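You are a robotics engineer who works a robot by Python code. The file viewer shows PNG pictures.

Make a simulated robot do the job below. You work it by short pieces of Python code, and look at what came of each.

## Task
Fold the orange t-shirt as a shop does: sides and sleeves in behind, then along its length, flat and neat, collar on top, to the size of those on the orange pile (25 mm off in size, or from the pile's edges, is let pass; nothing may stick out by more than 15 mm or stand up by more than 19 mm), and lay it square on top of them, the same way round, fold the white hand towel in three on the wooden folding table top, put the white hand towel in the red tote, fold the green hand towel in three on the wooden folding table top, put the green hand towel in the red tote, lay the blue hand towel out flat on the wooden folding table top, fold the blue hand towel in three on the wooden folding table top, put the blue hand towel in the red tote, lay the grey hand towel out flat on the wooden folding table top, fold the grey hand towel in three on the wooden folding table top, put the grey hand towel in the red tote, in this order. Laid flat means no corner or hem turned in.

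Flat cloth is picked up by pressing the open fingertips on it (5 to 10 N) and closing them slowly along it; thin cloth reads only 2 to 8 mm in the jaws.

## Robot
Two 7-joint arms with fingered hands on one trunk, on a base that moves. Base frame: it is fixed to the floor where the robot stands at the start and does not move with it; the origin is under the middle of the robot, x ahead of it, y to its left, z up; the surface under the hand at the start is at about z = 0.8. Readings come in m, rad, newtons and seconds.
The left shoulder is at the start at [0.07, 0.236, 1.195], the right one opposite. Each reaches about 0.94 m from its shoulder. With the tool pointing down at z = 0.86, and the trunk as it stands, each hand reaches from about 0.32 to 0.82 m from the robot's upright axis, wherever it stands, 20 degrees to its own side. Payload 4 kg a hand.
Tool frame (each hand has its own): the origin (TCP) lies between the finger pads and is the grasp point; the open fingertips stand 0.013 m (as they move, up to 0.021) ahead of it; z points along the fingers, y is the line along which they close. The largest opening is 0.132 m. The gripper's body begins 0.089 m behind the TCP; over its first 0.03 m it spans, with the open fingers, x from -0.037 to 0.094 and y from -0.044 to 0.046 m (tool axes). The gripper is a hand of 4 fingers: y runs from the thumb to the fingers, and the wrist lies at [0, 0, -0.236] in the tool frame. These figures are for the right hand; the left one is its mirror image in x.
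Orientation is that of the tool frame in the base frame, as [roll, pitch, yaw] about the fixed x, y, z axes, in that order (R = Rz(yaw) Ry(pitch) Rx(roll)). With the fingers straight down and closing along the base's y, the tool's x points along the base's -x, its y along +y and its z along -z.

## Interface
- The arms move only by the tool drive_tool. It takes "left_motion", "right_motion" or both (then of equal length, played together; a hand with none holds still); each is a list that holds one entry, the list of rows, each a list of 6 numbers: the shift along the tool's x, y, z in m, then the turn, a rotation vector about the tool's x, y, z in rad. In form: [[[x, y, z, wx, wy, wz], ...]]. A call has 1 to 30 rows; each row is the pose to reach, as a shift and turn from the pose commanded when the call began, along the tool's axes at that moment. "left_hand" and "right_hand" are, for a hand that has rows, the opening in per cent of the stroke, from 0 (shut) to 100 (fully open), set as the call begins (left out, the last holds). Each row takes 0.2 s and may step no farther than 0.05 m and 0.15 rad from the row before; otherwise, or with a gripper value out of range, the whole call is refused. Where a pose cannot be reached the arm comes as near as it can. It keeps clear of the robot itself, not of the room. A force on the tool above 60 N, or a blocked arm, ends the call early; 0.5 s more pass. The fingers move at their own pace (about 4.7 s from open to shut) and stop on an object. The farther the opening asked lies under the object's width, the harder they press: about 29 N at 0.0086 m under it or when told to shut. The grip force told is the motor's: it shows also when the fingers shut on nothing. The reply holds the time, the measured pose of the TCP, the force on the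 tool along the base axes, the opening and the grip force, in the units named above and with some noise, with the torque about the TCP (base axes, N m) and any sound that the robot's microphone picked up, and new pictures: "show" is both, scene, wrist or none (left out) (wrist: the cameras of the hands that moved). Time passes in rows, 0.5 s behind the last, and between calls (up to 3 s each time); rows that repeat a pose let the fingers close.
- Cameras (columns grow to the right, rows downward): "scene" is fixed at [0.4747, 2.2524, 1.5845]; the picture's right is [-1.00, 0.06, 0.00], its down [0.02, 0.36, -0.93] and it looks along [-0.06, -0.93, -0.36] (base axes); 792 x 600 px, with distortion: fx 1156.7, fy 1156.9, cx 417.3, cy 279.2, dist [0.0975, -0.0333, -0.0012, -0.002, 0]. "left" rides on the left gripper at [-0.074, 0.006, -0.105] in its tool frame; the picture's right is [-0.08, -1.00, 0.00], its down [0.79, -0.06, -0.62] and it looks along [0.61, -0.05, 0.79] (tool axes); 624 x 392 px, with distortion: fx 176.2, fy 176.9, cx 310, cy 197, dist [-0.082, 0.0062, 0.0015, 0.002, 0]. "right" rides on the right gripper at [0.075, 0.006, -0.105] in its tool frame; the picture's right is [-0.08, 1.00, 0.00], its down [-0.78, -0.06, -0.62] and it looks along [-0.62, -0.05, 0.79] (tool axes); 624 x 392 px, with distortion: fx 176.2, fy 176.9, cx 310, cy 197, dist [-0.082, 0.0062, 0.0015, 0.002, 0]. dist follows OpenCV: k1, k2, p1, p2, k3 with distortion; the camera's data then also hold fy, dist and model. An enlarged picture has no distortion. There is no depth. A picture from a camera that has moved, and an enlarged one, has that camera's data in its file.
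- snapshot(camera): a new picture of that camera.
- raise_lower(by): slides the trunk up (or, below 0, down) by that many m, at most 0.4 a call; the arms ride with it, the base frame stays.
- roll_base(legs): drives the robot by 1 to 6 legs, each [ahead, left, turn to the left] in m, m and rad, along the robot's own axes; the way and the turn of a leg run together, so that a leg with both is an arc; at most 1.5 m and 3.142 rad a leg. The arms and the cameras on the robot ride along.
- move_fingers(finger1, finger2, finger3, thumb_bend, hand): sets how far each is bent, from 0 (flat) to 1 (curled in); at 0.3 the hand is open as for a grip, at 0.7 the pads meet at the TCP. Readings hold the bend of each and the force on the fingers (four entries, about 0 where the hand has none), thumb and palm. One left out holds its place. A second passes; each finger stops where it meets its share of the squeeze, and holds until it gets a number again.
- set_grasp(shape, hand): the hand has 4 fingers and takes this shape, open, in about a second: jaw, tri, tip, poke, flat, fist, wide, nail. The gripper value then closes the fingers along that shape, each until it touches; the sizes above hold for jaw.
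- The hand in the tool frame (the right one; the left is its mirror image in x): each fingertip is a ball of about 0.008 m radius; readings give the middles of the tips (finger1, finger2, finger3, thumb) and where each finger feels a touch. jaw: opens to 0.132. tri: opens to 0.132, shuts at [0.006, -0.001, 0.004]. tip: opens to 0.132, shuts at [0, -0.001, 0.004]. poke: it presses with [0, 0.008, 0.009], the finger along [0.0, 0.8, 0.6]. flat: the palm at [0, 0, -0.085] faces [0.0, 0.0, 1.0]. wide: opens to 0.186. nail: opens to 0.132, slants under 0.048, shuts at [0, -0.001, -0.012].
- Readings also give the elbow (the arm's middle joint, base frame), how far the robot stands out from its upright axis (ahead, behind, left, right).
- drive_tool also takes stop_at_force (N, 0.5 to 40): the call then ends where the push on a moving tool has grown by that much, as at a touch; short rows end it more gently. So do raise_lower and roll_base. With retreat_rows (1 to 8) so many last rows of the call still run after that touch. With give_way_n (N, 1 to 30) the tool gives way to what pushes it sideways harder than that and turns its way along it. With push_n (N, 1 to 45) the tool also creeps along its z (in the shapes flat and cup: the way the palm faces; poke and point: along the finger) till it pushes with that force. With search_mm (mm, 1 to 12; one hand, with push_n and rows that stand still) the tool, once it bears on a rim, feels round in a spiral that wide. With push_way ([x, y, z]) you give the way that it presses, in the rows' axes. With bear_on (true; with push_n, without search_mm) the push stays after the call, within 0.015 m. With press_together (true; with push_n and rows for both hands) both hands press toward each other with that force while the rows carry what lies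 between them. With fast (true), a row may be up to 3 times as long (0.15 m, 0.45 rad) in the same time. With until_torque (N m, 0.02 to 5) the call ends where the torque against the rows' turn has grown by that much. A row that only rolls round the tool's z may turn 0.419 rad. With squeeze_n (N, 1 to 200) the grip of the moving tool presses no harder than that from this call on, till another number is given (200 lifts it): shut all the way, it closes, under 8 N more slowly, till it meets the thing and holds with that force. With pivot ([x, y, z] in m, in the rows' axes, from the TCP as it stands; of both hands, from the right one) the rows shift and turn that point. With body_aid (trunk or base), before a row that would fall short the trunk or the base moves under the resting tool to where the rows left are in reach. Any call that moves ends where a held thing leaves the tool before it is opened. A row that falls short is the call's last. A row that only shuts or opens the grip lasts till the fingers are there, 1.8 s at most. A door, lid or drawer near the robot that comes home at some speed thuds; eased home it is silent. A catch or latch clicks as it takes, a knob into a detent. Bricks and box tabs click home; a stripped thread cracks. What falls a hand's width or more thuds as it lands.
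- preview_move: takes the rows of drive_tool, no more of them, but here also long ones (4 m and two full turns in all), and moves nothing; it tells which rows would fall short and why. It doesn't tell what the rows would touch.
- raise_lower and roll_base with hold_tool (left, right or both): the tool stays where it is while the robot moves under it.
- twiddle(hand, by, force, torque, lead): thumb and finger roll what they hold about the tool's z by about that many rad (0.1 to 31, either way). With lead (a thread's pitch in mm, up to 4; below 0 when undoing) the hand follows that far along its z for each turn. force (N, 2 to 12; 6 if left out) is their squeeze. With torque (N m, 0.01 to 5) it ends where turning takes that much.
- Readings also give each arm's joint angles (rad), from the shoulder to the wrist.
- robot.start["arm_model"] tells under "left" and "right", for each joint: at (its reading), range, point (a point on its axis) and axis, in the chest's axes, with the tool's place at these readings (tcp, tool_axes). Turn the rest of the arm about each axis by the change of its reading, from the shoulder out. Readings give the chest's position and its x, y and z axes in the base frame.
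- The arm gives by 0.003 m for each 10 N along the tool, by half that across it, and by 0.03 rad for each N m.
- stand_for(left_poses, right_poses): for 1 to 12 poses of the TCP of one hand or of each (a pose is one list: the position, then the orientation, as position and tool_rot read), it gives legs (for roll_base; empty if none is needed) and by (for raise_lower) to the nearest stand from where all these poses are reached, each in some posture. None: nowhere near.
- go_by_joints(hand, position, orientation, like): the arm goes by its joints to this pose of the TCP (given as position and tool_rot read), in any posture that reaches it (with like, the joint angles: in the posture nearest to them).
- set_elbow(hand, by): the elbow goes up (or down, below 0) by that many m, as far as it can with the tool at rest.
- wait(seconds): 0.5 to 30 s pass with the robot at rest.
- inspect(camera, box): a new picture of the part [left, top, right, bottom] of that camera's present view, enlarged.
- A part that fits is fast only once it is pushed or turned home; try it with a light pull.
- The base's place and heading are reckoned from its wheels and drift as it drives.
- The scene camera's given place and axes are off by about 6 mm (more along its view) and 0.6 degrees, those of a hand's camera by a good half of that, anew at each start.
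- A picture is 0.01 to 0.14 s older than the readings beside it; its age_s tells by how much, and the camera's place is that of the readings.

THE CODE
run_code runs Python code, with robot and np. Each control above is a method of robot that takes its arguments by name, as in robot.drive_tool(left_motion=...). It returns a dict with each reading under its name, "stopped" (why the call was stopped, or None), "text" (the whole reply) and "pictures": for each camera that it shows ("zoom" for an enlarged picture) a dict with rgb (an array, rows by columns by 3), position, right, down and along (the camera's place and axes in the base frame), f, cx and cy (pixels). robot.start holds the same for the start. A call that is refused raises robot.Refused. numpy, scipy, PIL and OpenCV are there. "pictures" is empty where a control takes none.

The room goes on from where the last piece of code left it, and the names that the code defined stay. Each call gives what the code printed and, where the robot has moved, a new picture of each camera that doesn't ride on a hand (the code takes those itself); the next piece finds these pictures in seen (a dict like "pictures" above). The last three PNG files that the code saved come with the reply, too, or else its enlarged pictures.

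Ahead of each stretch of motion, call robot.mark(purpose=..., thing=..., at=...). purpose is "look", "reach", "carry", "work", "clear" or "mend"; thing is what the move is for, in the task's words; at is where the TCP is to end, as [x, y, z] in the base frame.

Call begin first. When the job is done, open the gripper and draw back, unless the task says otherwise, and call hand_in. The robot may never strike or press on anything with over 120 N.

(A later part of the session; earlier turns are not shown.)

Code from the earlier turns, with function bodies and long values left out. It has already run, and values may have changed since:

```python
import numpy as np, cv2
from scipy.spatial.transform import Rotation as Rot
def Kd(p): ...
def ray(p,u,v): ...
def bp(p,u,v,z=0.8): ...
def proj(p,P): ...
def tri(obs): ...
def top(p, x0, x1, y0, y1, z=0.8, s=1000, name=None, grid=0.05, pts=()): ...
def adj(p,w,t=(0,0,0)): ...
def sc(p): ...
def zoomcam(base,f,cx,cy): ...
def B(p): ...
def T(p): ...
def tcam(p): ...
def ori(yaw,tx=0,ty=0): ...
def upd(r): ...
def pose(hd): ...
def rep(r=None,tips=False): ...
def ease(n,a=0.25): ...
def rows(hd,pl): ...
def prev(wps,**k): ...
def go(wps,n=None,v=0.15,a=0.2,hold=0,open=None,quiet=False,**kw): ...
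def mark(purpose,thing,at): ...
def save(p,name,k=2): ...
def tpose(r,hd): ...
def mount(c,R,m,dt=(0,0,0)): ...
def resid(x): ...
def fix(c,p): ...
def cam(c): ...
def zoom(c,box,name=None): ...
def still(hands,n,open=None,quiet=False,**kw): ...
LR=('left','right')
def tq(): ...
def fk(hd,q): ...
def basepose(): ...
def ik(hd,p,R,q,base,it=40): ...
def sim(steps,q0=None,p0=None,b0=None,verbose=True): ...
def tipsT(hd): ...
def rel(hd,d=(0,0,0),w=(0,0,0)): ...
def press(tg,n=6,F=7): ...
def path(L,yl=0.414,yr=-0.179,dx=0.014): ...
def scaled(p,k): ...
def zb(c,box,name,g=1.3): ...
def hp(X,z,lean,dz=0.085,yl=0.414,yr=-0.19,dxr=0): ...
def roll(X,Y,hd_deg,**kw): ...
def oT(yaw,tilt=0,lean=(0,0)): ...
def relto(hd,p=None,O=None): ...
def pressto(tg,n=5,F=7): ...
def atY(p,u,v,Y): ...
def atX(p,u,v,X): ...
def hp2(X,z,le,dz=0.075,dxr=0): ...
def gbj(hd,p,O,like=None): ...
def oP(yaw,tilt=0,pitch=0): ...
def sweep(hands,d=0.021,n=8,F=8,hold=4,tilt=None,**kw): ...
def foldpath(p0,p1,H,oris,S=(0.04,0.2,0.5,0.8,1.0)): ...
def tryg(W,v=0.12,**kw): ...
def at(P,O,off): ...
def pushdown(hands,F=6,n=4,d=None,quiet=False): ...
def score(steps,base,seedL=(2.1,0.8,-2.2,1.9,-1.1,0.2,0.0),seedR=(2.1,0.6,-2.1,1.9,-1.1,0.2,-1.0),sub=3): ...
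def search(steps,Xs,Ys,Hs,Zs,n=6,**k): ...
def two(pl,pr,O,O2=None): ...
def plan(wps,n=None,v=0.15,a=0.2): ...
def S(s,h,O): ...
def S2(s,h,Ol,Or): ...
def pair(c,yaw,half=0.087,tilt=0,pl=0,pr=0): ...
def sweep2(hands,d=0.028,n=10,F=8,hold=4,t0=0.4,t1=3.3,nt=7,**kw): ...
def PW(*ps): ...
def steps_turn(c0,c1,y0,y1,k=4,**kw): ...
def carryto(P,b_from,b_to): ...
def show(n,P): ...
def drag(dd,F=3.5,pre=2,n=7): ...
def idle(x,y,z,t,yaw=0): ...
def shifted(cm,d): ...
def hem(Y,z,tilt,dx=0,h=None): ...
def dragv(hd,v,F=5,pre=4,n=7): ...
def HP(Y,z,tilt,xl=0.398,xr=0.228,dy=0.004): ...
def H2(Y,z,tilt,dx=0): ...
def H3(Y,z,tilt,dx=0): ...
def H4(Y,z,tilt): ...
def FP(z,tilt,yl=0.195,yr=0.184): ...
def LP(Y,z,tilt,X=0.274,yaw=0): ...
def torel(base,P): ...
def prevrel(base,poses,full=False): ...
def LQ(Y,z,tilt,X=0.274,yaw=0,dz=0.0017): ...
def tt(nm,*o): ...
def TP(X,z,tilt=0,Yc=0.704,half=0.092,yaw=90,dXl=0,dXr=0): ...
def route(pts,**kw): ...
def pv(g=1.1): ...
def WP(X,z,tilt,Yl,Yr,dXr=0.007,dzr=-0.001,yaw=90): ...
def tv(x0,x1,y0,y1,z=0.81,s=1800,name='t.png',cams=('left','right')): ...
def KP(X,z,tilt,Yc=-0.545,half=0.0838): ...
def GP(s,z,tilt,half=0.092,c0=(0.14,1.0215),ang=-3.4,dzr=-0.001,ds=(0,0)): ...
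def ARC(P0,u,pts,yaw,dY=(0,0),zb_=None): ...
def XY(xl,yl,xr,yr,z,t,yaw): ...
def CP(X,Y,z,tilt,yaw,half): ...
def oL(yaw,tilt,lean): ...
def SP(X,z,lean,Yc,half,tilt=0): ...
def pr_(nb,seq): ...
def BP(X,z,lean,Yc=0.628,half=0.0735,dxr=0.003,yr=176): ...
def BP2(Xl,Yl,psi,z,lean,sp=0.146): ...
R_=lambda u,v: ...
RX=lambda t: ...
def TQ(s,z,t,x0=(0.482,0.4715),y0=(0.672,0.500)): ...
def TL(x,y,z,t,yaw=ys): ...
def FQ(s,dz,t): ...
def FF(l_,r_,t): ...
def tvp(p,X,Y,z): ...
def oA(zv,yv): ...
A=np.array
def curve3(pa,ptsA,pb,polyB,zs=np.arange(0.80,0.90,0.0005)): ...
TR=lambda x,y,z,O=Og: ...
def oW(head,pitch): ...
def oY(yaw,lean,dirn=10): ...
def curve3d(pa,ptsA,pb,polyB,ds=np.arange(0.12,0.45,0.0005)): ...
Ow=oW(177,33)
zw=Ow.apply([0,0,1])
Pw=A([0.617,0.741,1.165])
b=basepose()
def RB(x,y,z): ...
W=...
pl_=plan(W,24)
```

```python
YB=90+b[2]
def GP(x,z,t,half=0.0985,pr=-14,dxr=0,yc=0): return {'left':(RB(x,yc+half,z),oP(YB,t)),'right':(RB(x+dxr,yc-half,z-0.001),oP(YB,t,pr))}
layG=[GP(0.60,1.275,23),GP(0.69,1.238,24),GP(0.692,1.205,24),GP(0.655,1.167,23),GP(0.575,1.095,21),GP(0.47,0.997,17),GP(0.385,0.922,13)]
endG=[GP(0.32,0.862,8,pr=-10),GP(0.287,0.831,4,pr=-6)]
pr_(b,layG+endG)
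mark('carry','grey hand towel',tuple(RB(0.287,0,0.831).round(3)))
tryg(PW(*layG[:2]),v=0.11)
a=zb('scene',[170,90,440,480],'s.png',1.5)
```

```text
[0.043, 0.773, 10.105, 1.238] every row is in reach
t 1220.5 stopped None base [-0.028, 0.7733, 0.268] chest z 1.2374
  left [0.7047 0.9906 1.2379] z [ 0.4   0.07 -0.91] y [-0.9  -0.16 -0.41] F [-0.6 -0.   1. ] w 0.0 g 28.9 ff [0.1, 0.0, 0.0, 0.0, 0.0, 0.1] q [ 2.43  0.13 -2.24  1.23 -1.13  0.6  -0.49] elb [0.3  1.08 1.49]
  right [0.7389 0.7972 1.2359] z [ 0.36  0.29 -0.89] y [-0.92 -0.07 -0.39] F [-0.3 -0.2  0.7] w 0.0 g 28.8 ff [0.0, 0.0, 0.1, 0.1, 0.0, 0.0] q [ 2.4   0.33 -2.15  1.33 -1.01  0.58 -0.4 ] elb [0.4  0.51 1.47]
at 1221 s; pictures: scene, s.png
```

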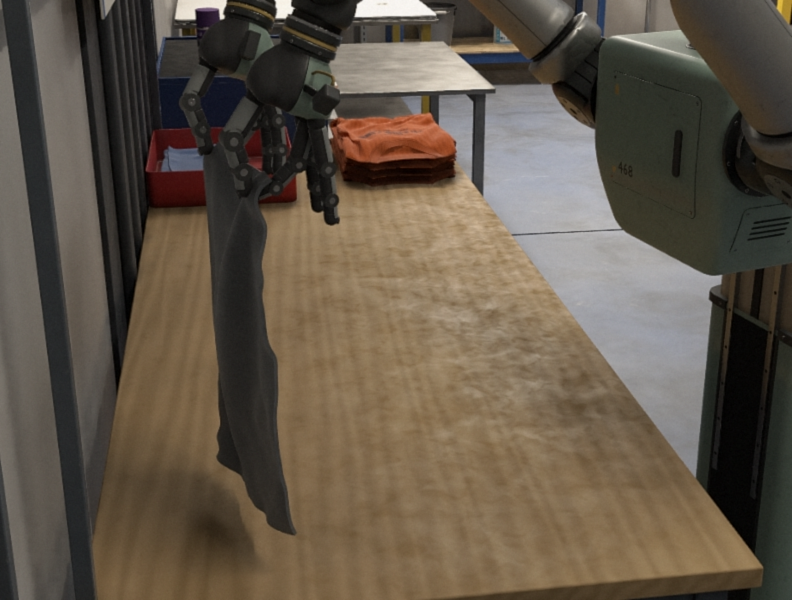

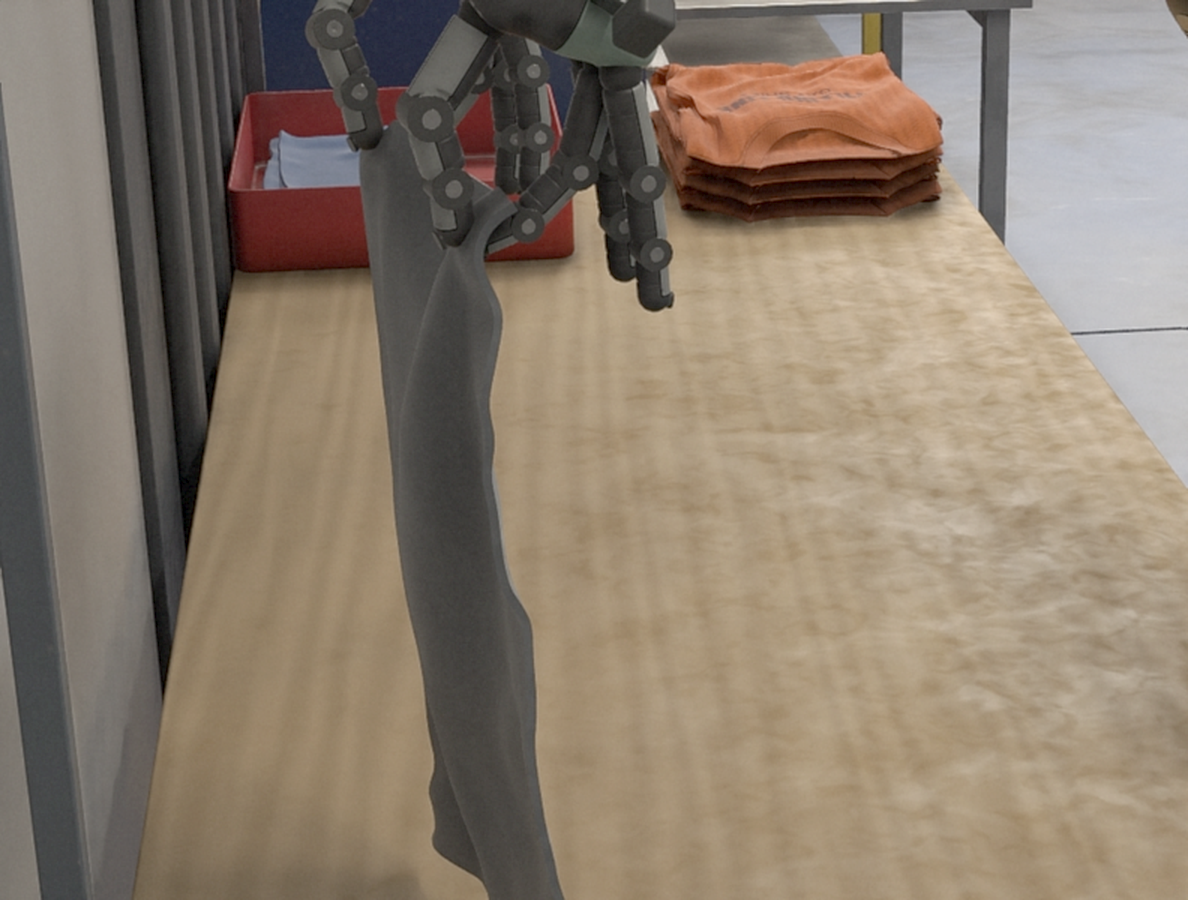

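```python
s0=seen['scene'] if 'right' in seen.get('scene',{}) and False else cam('scene')
l=cam('left');r=cam('right')
for Y in (1.02,1.04,1.06): print(atY(s0,295,535,Y).round(3))
for Y in (0.77,0.79,0.81): print(atY(s0,217,458,Y).round(3))
print('pinches',atY(s0,252,190,1.015).round(3),atY(s0,214,150,0.82).round(3))
```

```text
[0.623 1.02  0.809]
[0.624 1.04  0.822]
[0.625 1.06  0.835]
[0.716 0.77  0.78 ]
[0.715 0.79  0.791]
[0.715 0.81  0.802]
pinches [0.655 1.015 1.232] [0.695 0.82  1.227]
at 1223 s; pictures: none, as the robot has not moved
```

```python
l=zb('left',[200,30,360,190],'l.png',1.2);r=zb('right',[280,10,440,170],'r.png',1.2)
a=zb('scene',[190,410,330,560],'s.png',1.6)
```

```text
at 1223 s; pictures: l.png, r.png, s.png
```

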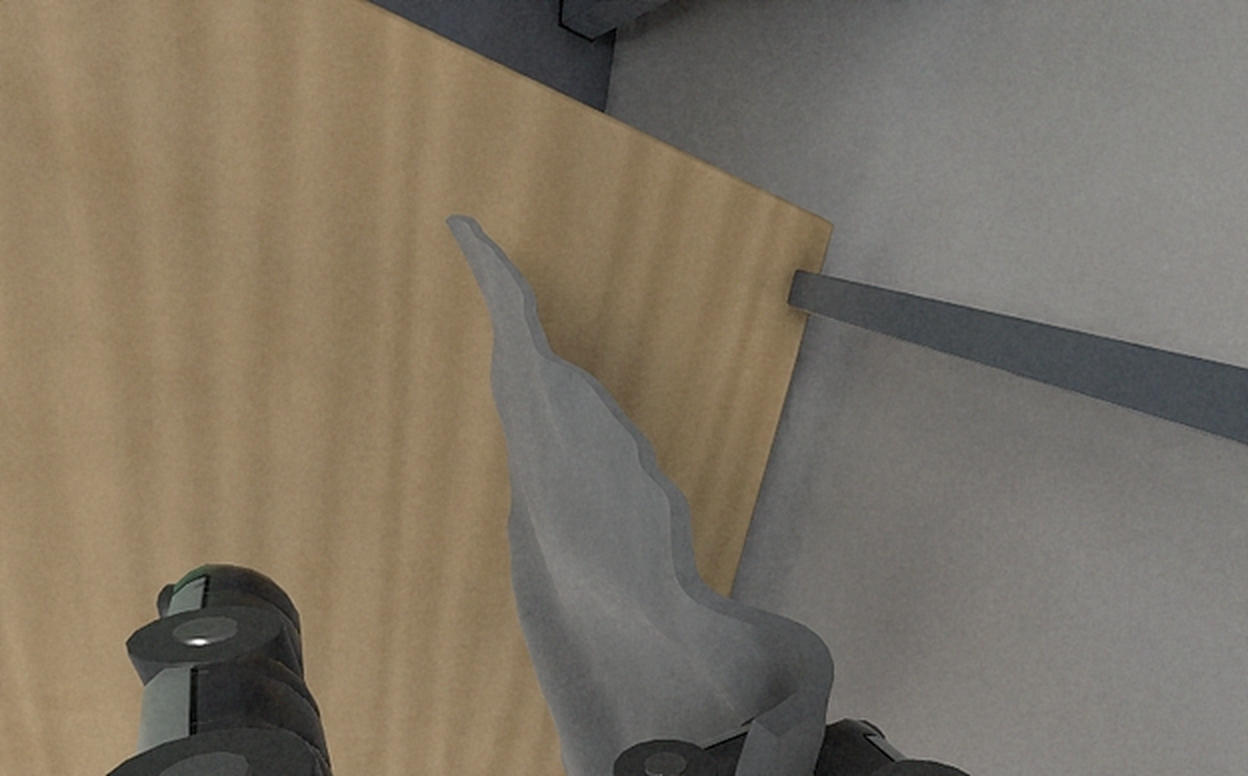

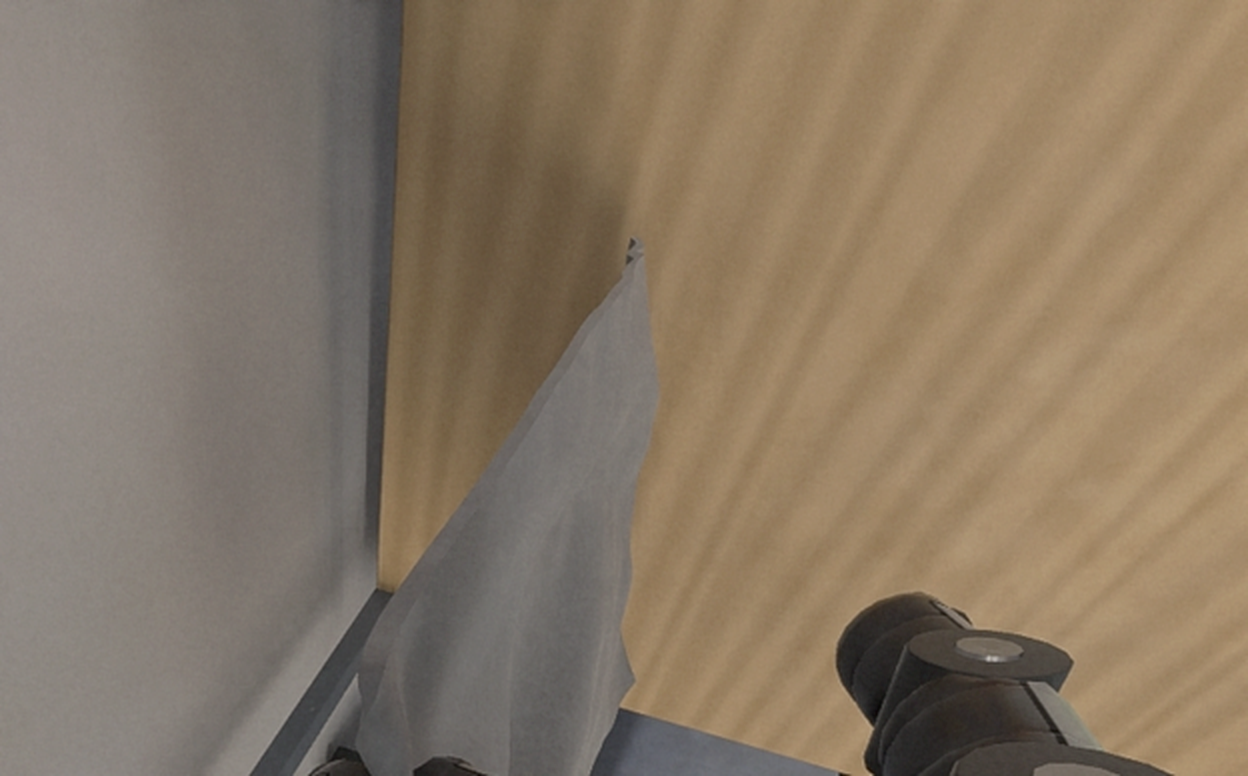

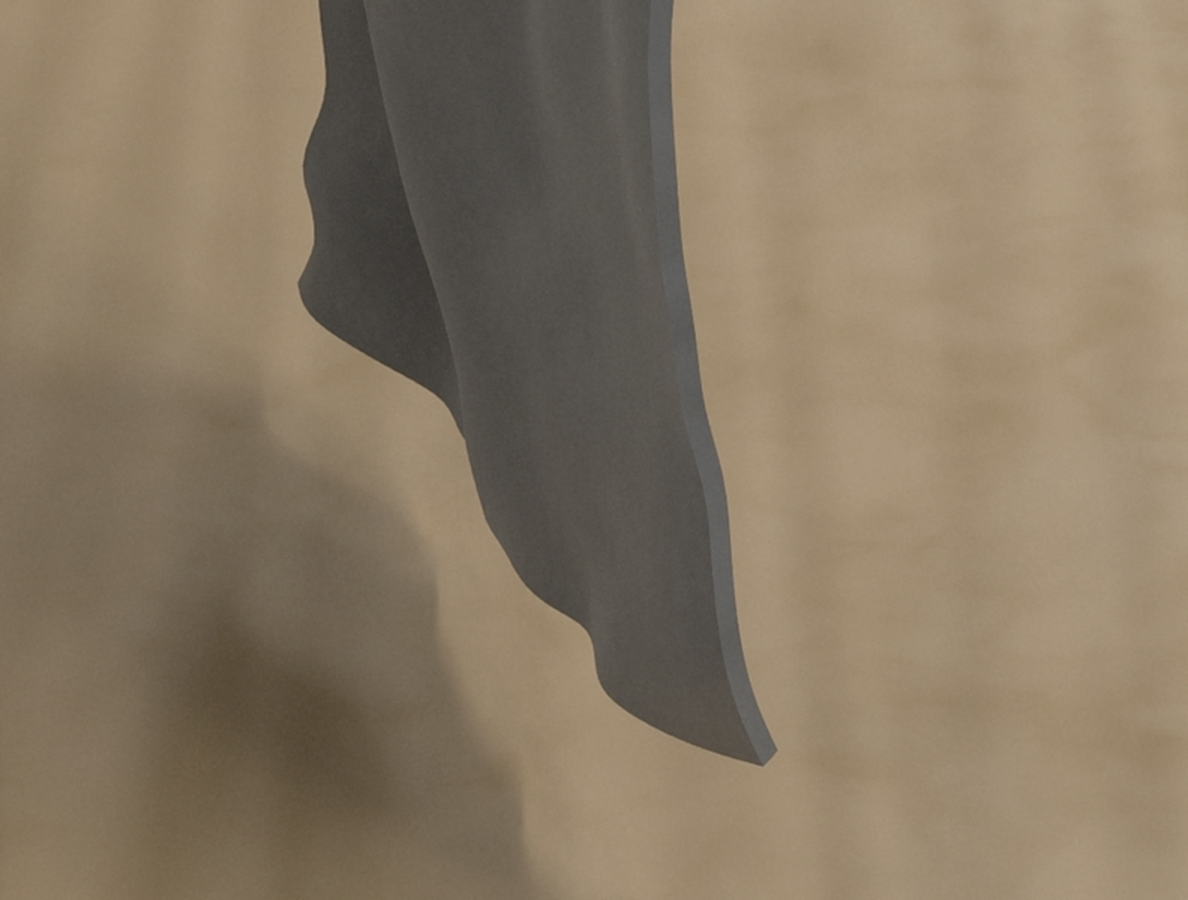

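```python
tt('left corner',(l,452,218),(r,634,680))
for z in (0.82,0.83,0.84): print(bp(l,452,218,z).round(3),bp(r,634,240,z).round(3))
```

```text
left corner [0.695 1.055 0.832] [0.003 0.003]
[0.693 1.054 0.82 ] [0.77  0.807 0.82 ]
[0.692 1.054 0.83 ] [0.769 0.805 0.83 ]
[0.691 1.054 0.84 ] [0.768 0.803 0.84 ]
at 1223 s; pictures: none, as the robot has not moved
```

```python
def GP(x,z,t,pr=-14,dxr=0,dzr=0,half=0.0985,yc=0): return {'left':(RB(x,yc+half,z),oP(YB,t)),'right':(RB(x+dxr,yc-half,z-0.001+dzr),oP(YB,t,pr))}
layG=[GP(0.683,1.212,24,dzr=0.008,dxr=-0.004),GP(0.638,1.178,23,dzr=0.009,dxr=-0.008),GP(0.565,1.10,21,dzr=0.007,dxr=-0.01),GP(0.465,1.0,17,dzr=0.004,dxr=-0.012),GP(0.385,0.925,13,dzr=0.002,dxr=-0.013)]
tryg(PW(*layG),v=0.12)
a=zb('scene',[180,380,560,590],'s.png',1.5)
ps=tv(0.35,0.85,0.66,1.14,z=0.807,s=1400)
```

```text
t 1228.2 stopped None base [-0.028, 0.7733, 0.268] chest z 1.2377
  left [0.4047 0.9351 0.9265] z [ 0.22  0.04 -0.97] y [-0.96 -0.17 -0.23] F [-0.4  0.2  1.3] w 0.0 g 29.3 ff [0.0, 0.0, 0.0, 0.0, 0.1, 0.0] q [ 2.13  0.3  -2.16  2.41 -1.01 -0.13  0.4 ] elb [0.35 1.15 1.4 ]
  right [0.4267 0.7425 0.9257] z [ 0.18  0.27 -0.94] y [-0.97 -0.12 -0.22] F [-0.4  0.   1.2] w 0.0 g 29.6 ff [0.0, 0.1, 0.1, 0.1, 0.1, 0.1] q [ 2.08  0.61 -2.22  2.52 -0.85 -0.28  0.2 ] elb [0.45 0.43 1.37]
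at 1228 s; pictures: scene, s.png, t.png
```

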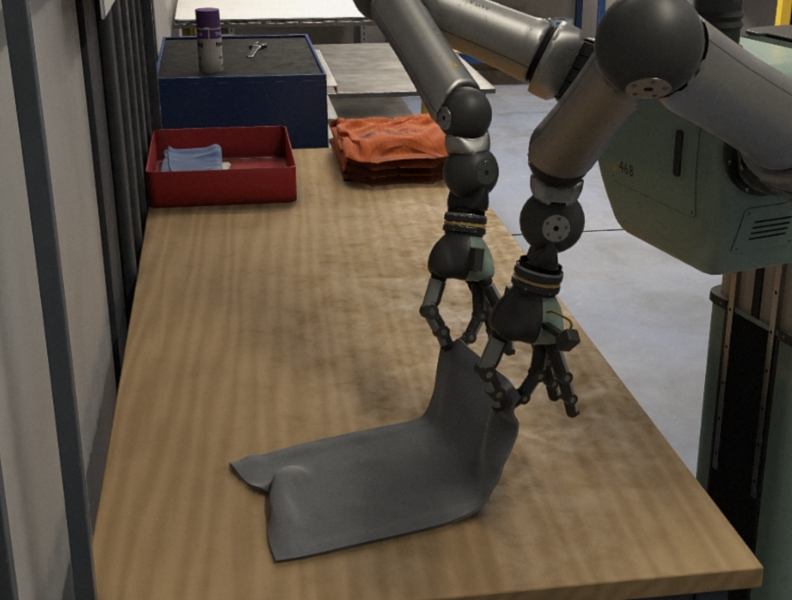

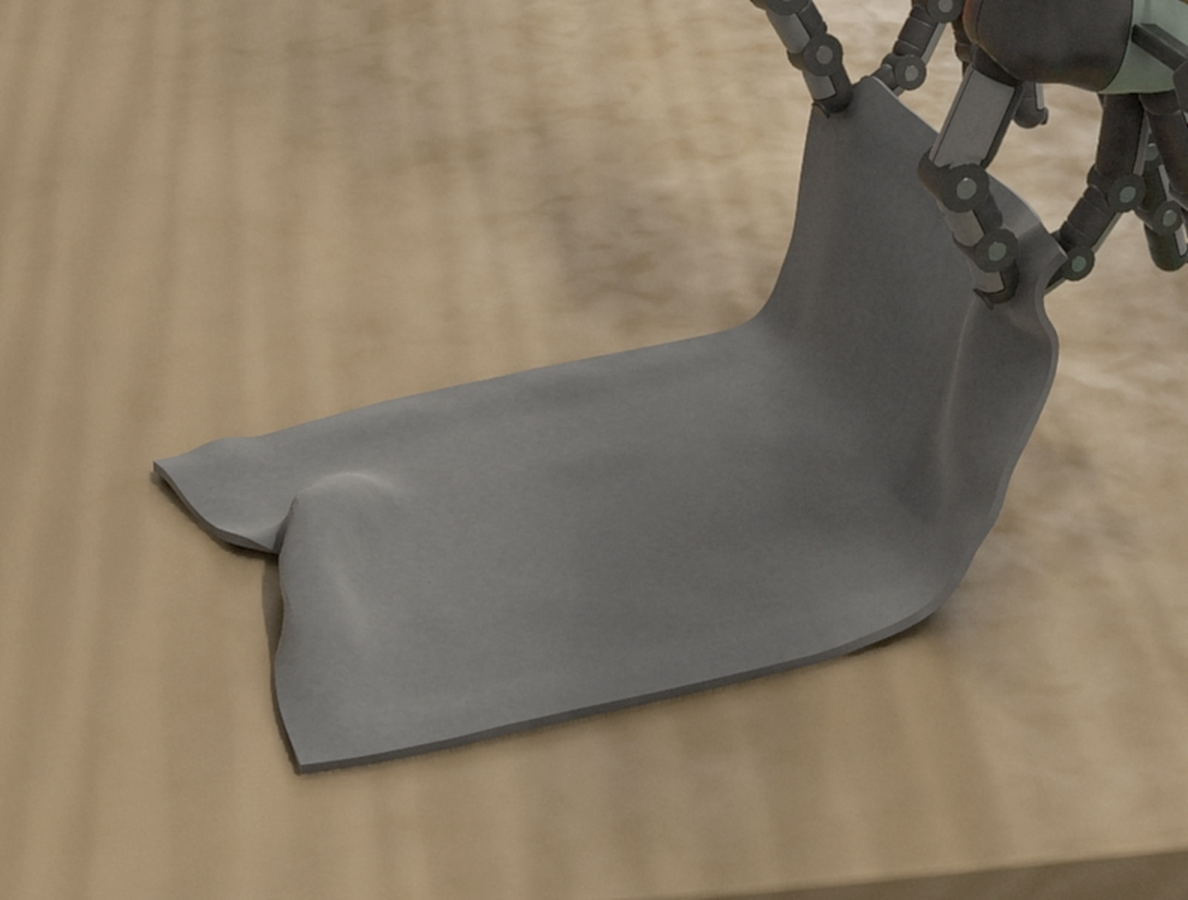

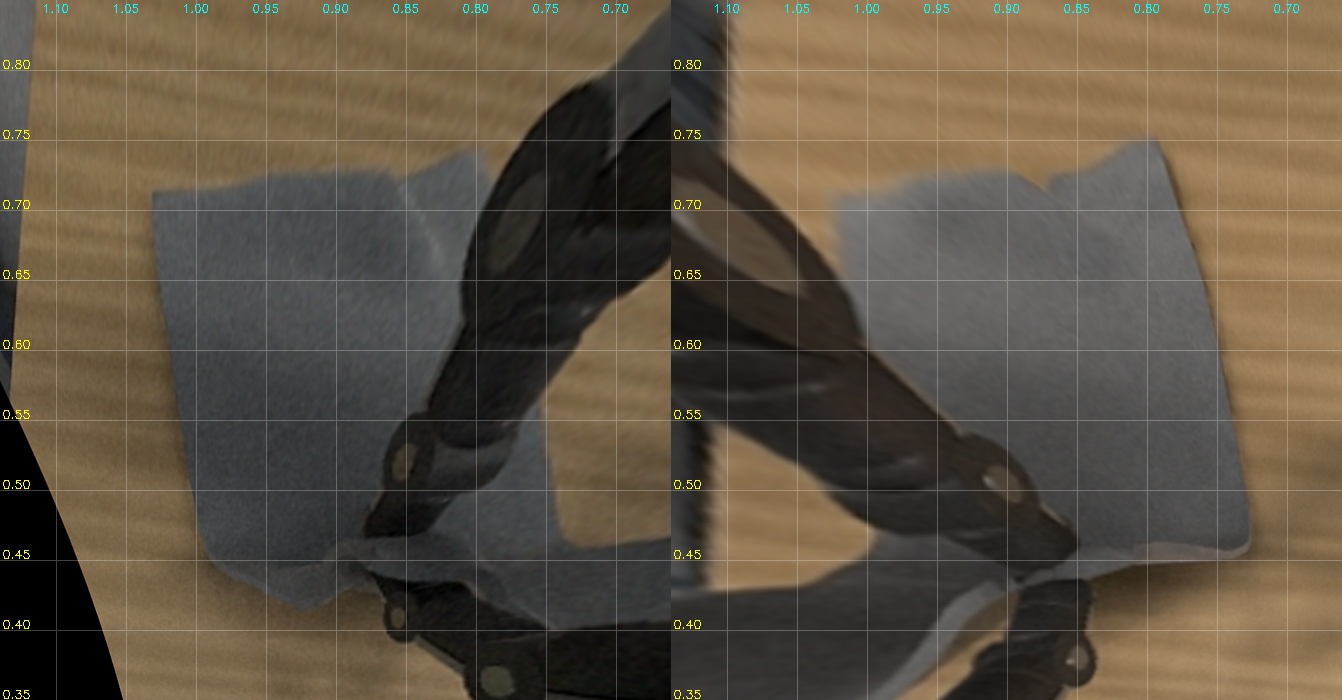

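```python
endG=[GP(0.335,0.875,7,pr=-8,dxr=-0.011),GP(0.298,0.845,3,pr=-4,dxr=-0.010),GP(0.278,0.831,1,pr=-2,dxr=-0.009)]
tryg(PW(*endG),v=0.09)
a=zb('scene',[190,380,640,590],'s.png',1.5)
ps=tv(0.22,0.80,0.64,1.10,z=0.807,s=1450)
```

```text
t 1230.6 stopped None base [-0.028, 0.7733, 0.268] chest z 1.2379
  left [0.2991 0.9189 0.8312] z [ 0.01  0.   -1.  ] y [-0.98 -0.18 -0.01] F [-0.7 -0.2  1.3] w 0.0 g 29.8 ff [0.0, 0.1, 0.0, 0.1, 0.0, 0.0] q [ 1.85  0.2  -2.26  2.44 -0.94 -0.28  0.48] elb [0.39 1.12 1.31]
  right [0.3246 0.7227 0.8297] z [ 0.01  0.04 -1.  ] y [-0.98 -0.17 -0.02] F [-0.3  0.5  0.8] w 0.0 g 28.9 ff [0.1, 0.1, 0.1, 0.0, 0.1, 0.0] q [ 1.78  0.27 -2.23  2.47 -0.99 -0.35  0.46] elb [0.49 0.54 1.29]
at 1231 s; pictures: scene, s.png, t.png
```

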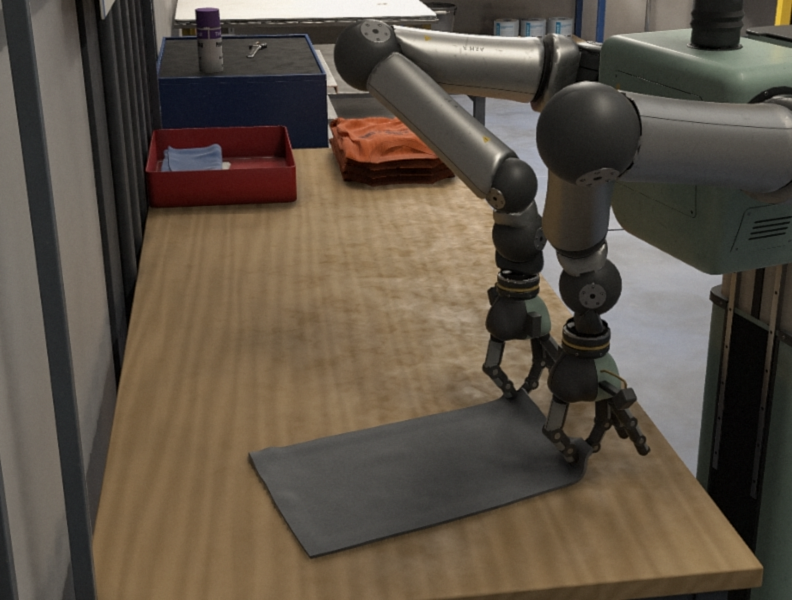

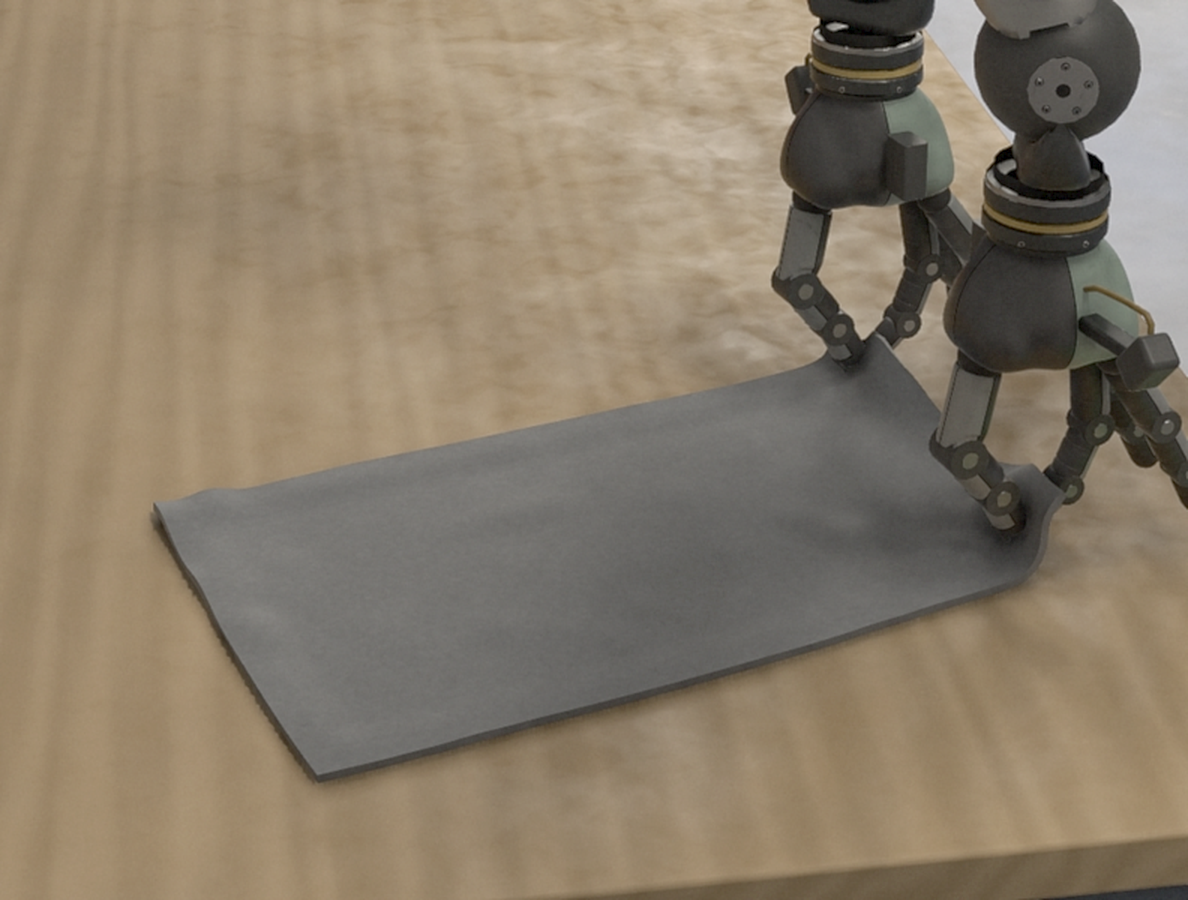

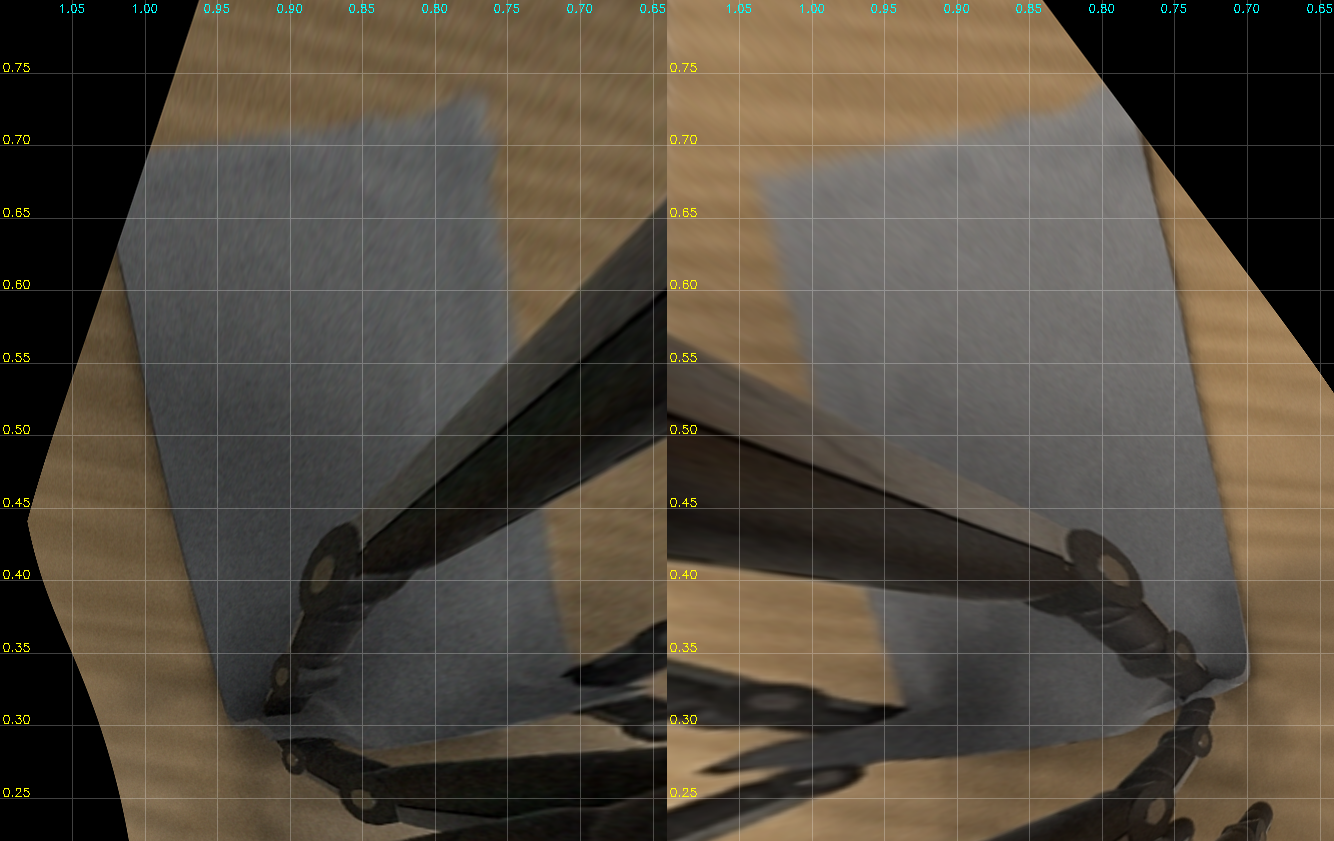

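```python
mark('clear','grey hand towel',tuple(RB(0.275,0,0.92).round(3)))
still(LR,6,open=48)
a=zb('scene',[460,360,660,520],'s.png',1.5)
ps=tv(0.22,0.50,0.64,1.02,z=0.807,s=1800)
```

```text
t 1232.7 stopped None base [-0.028, 0.7733, 0.268] chest z 1.2379
  left [0.2994 0.919  0.8314] z [ 0.01  0.   -1.  ] y [-0.98 -0.18 -0.01] F [-0.6 -0.1  1.3] w 0.064 g 0.0 ff [0.0, 0.0, 0.0, 0.0, 0.0, 0.0] q [ 1.85  0.2  -2.26  2.43 -0.94 -0.27  0.48] elb [0.39 1.12 1.31]
  right [0.3249 0.7229 0.8299] z [ 0.01  0.04 -1.  ] y [-0.98 -0.17 -0.02] F [-0.3  0.5  1. ] w 0.0638 g 0.1 ff [0.1, 0.0, 0.0, 0.0, 0.0, 0.0] q [ 1.78  0.27 -2.23  2.47 -0.99 -0.35  0.46] elb [0.49 0.54 1.29]
at 1233 s; pictures: scene, s.png, t.png
```

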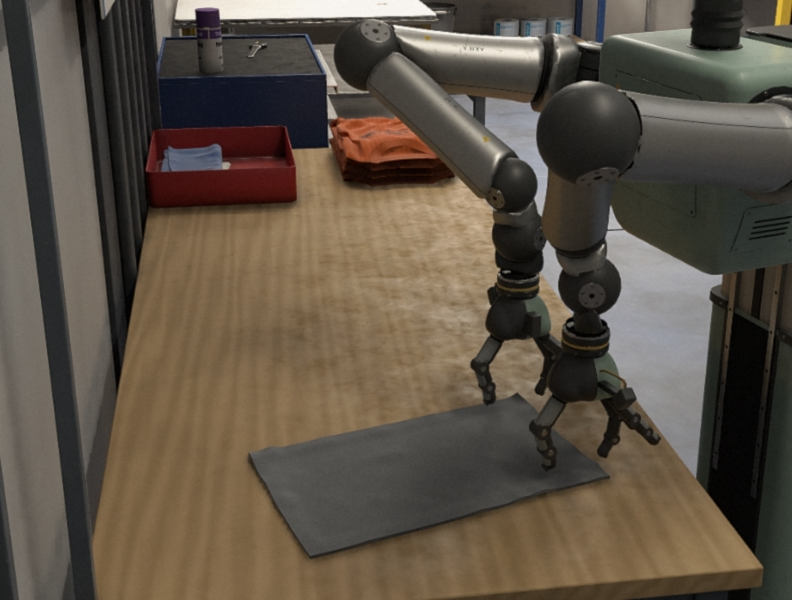

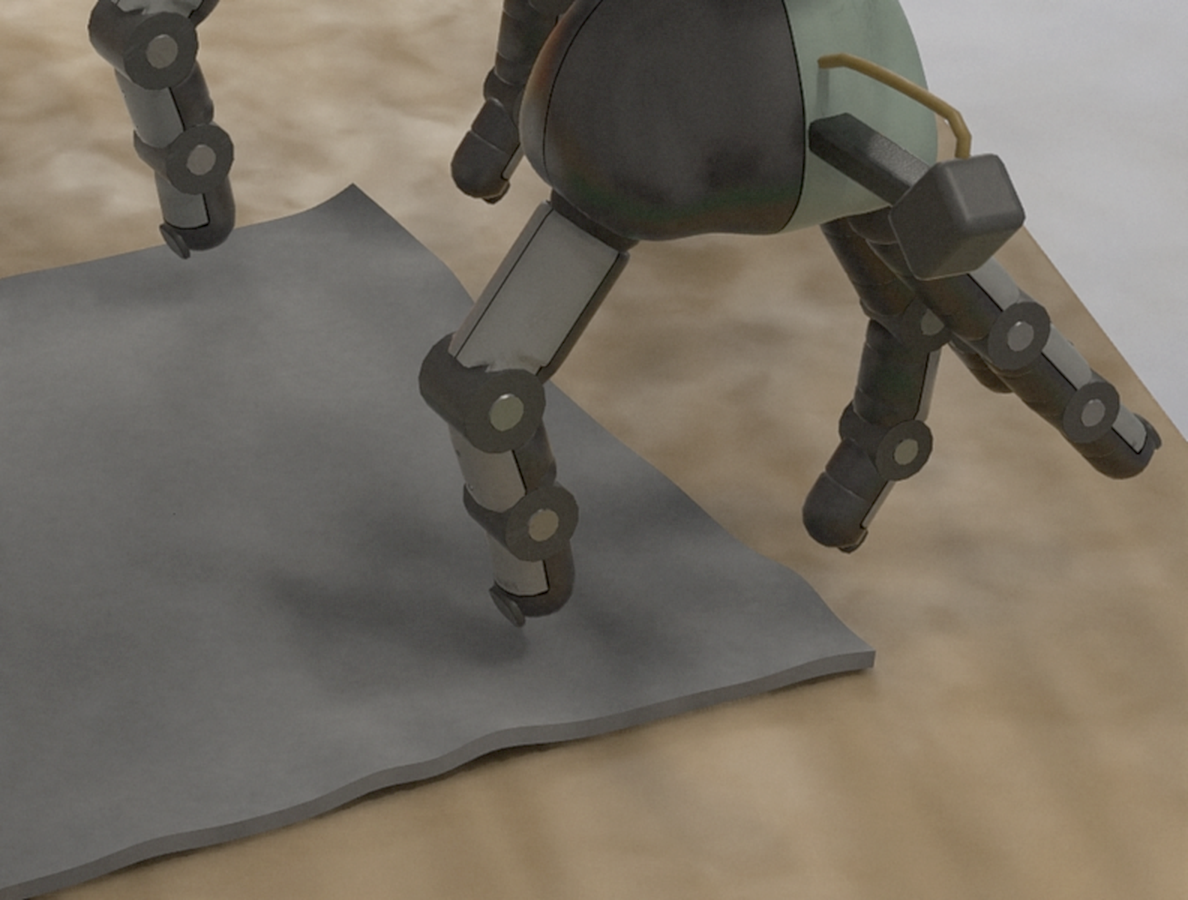

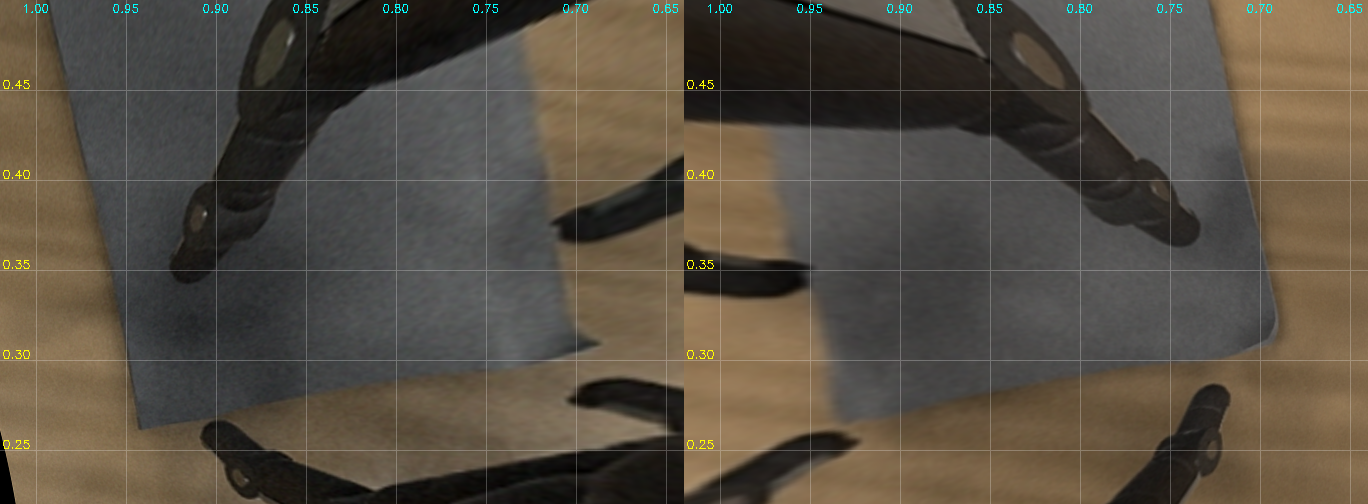

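```python
r=zb('right',[270,115,390,215],'r.png',1.4)
a=zb('scene',[490,380,545,422],'s.png',1.6)
a2=zb('scene',[235,435,330,507],'s2.png',1.6)
```

```text
at 1233 s; pictures: r.png, s.png, s2.png
```

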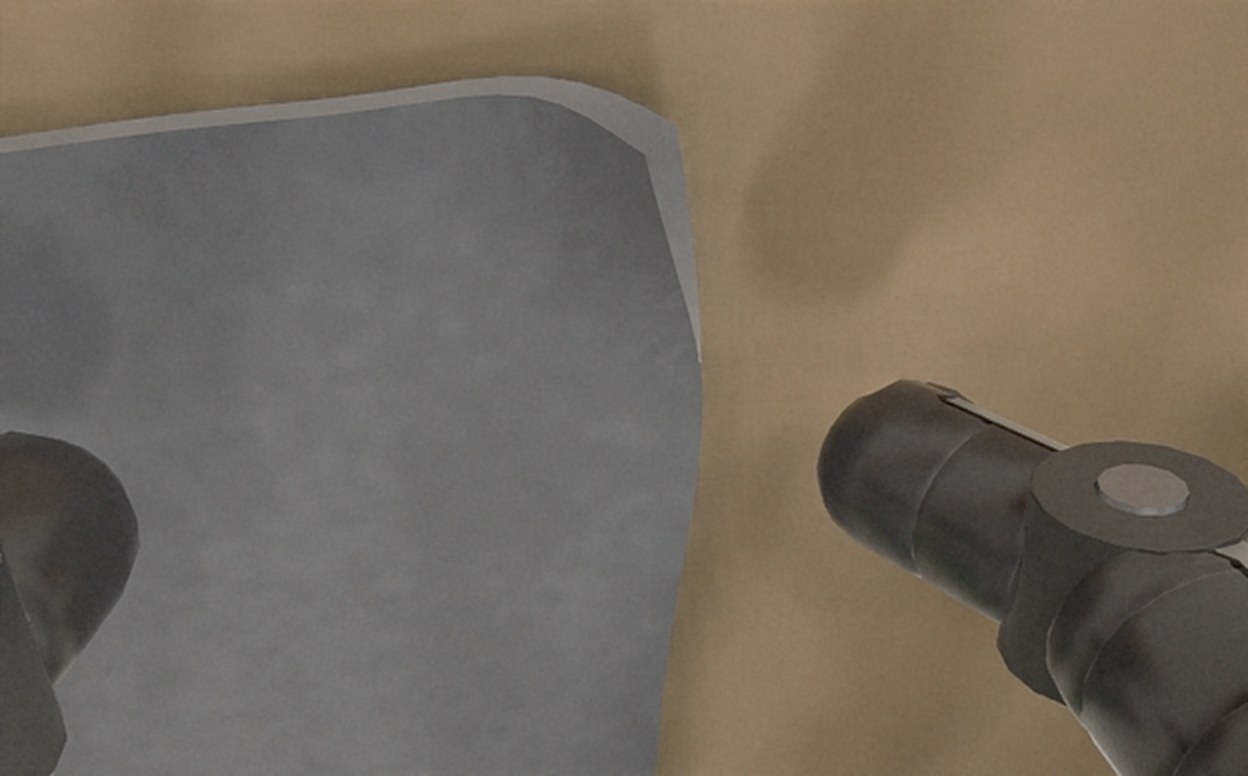

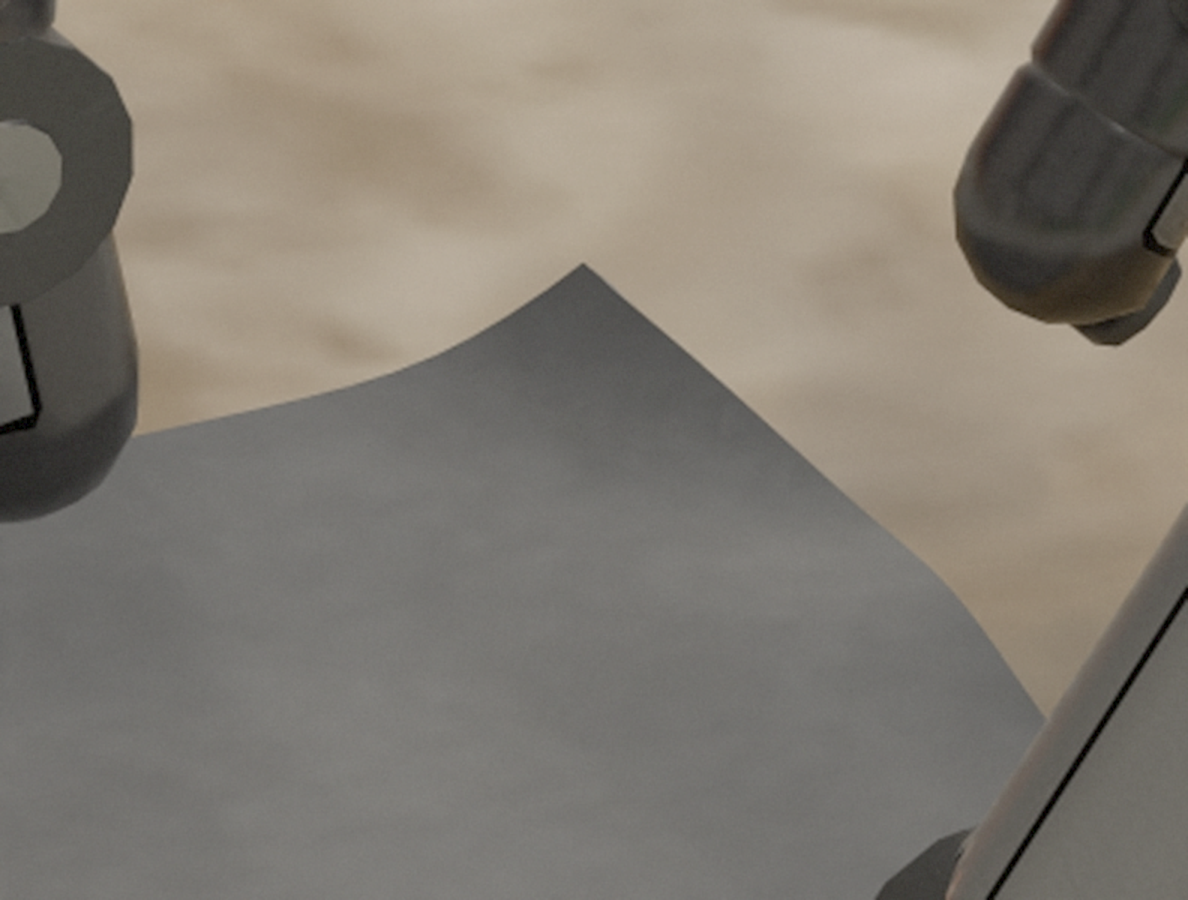

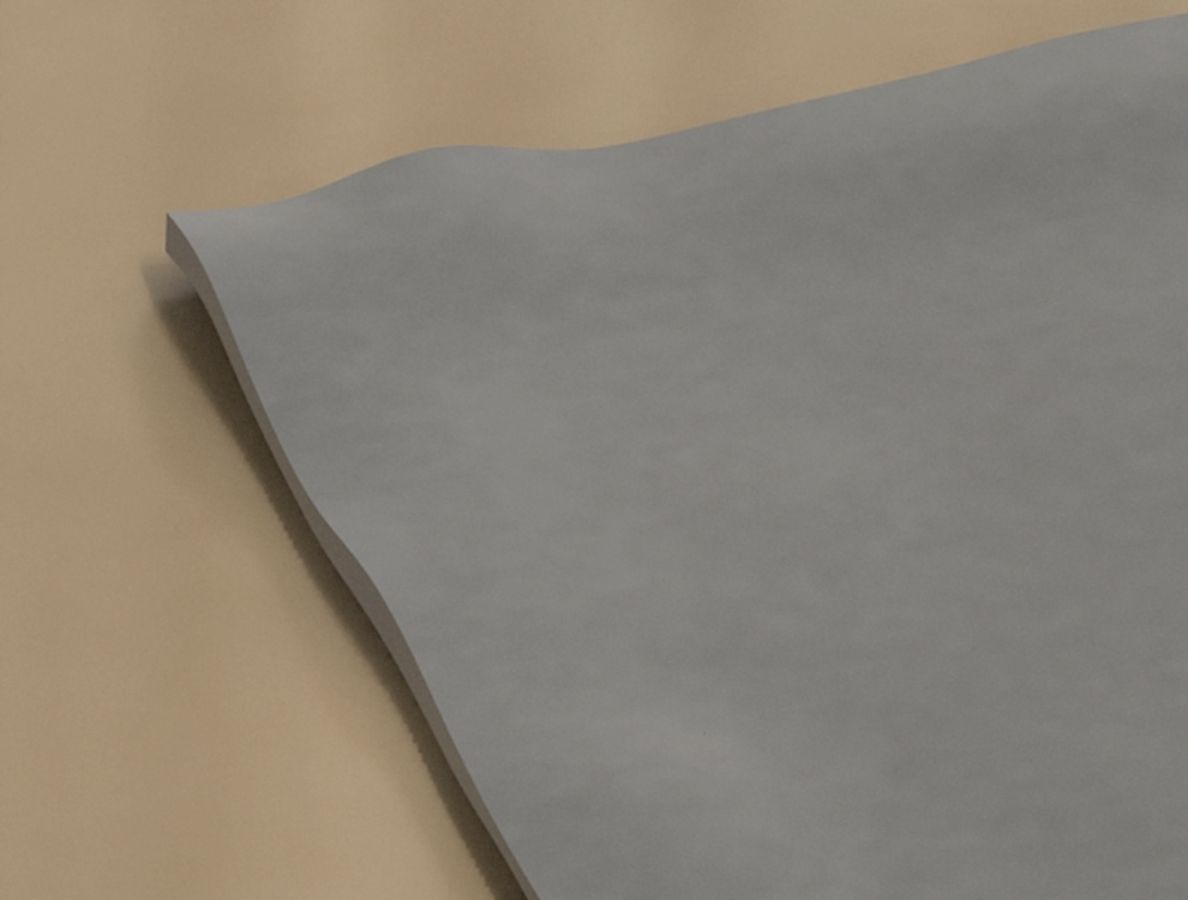

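```python
yg=101.5
tryg(PW(XY(0.305,0.918,0.332,0.727,0.86,0,yg),XY(0.325,0.914,0.355,0.741,0.91,-2,yg)),v=0.11,open=40)
a=zb('scene',[225,370,635,575],'s.png',1.5)
ps=tv(0.22,0.78,0.64,1.08,z=0.807,s=1500)
```

```text
t 1234.3 stopped None base [-0.028, 0.7733, 0.268] chest z 1.2387
  left [0.3245 0.9133 0.91  ] z [-0.03 -0.01 -1.  ] y [-0.98 -0.2   0.03] F [-0.9 -0.1  1.7] w 0.0524 g 0.0 ff [0.0, 0.1, 0.1, 0.0, 0.1, 0.0] q [ 2.06  0.3  -2.12  2.45 -0.96  0.05  0.48] elb [0.36 1.15 1.38]
  right [0.3552 0.7413 0.9085] z [-0.03 -0.01 -1.  ] y [-0.98 -0.2   0.03] F [-0.1  0.7  0.3] w 0.0526 g 0.0 ff [0.1, 0.1, 0.0, 0.0, 0.0, 0.0] q [ 2.    0.32 -2.07  2.44 -1.03  0.04  0.42] elb [0.47 0.53 1.37]
at 1234 s; pictures: scene, s.png, t.png
```

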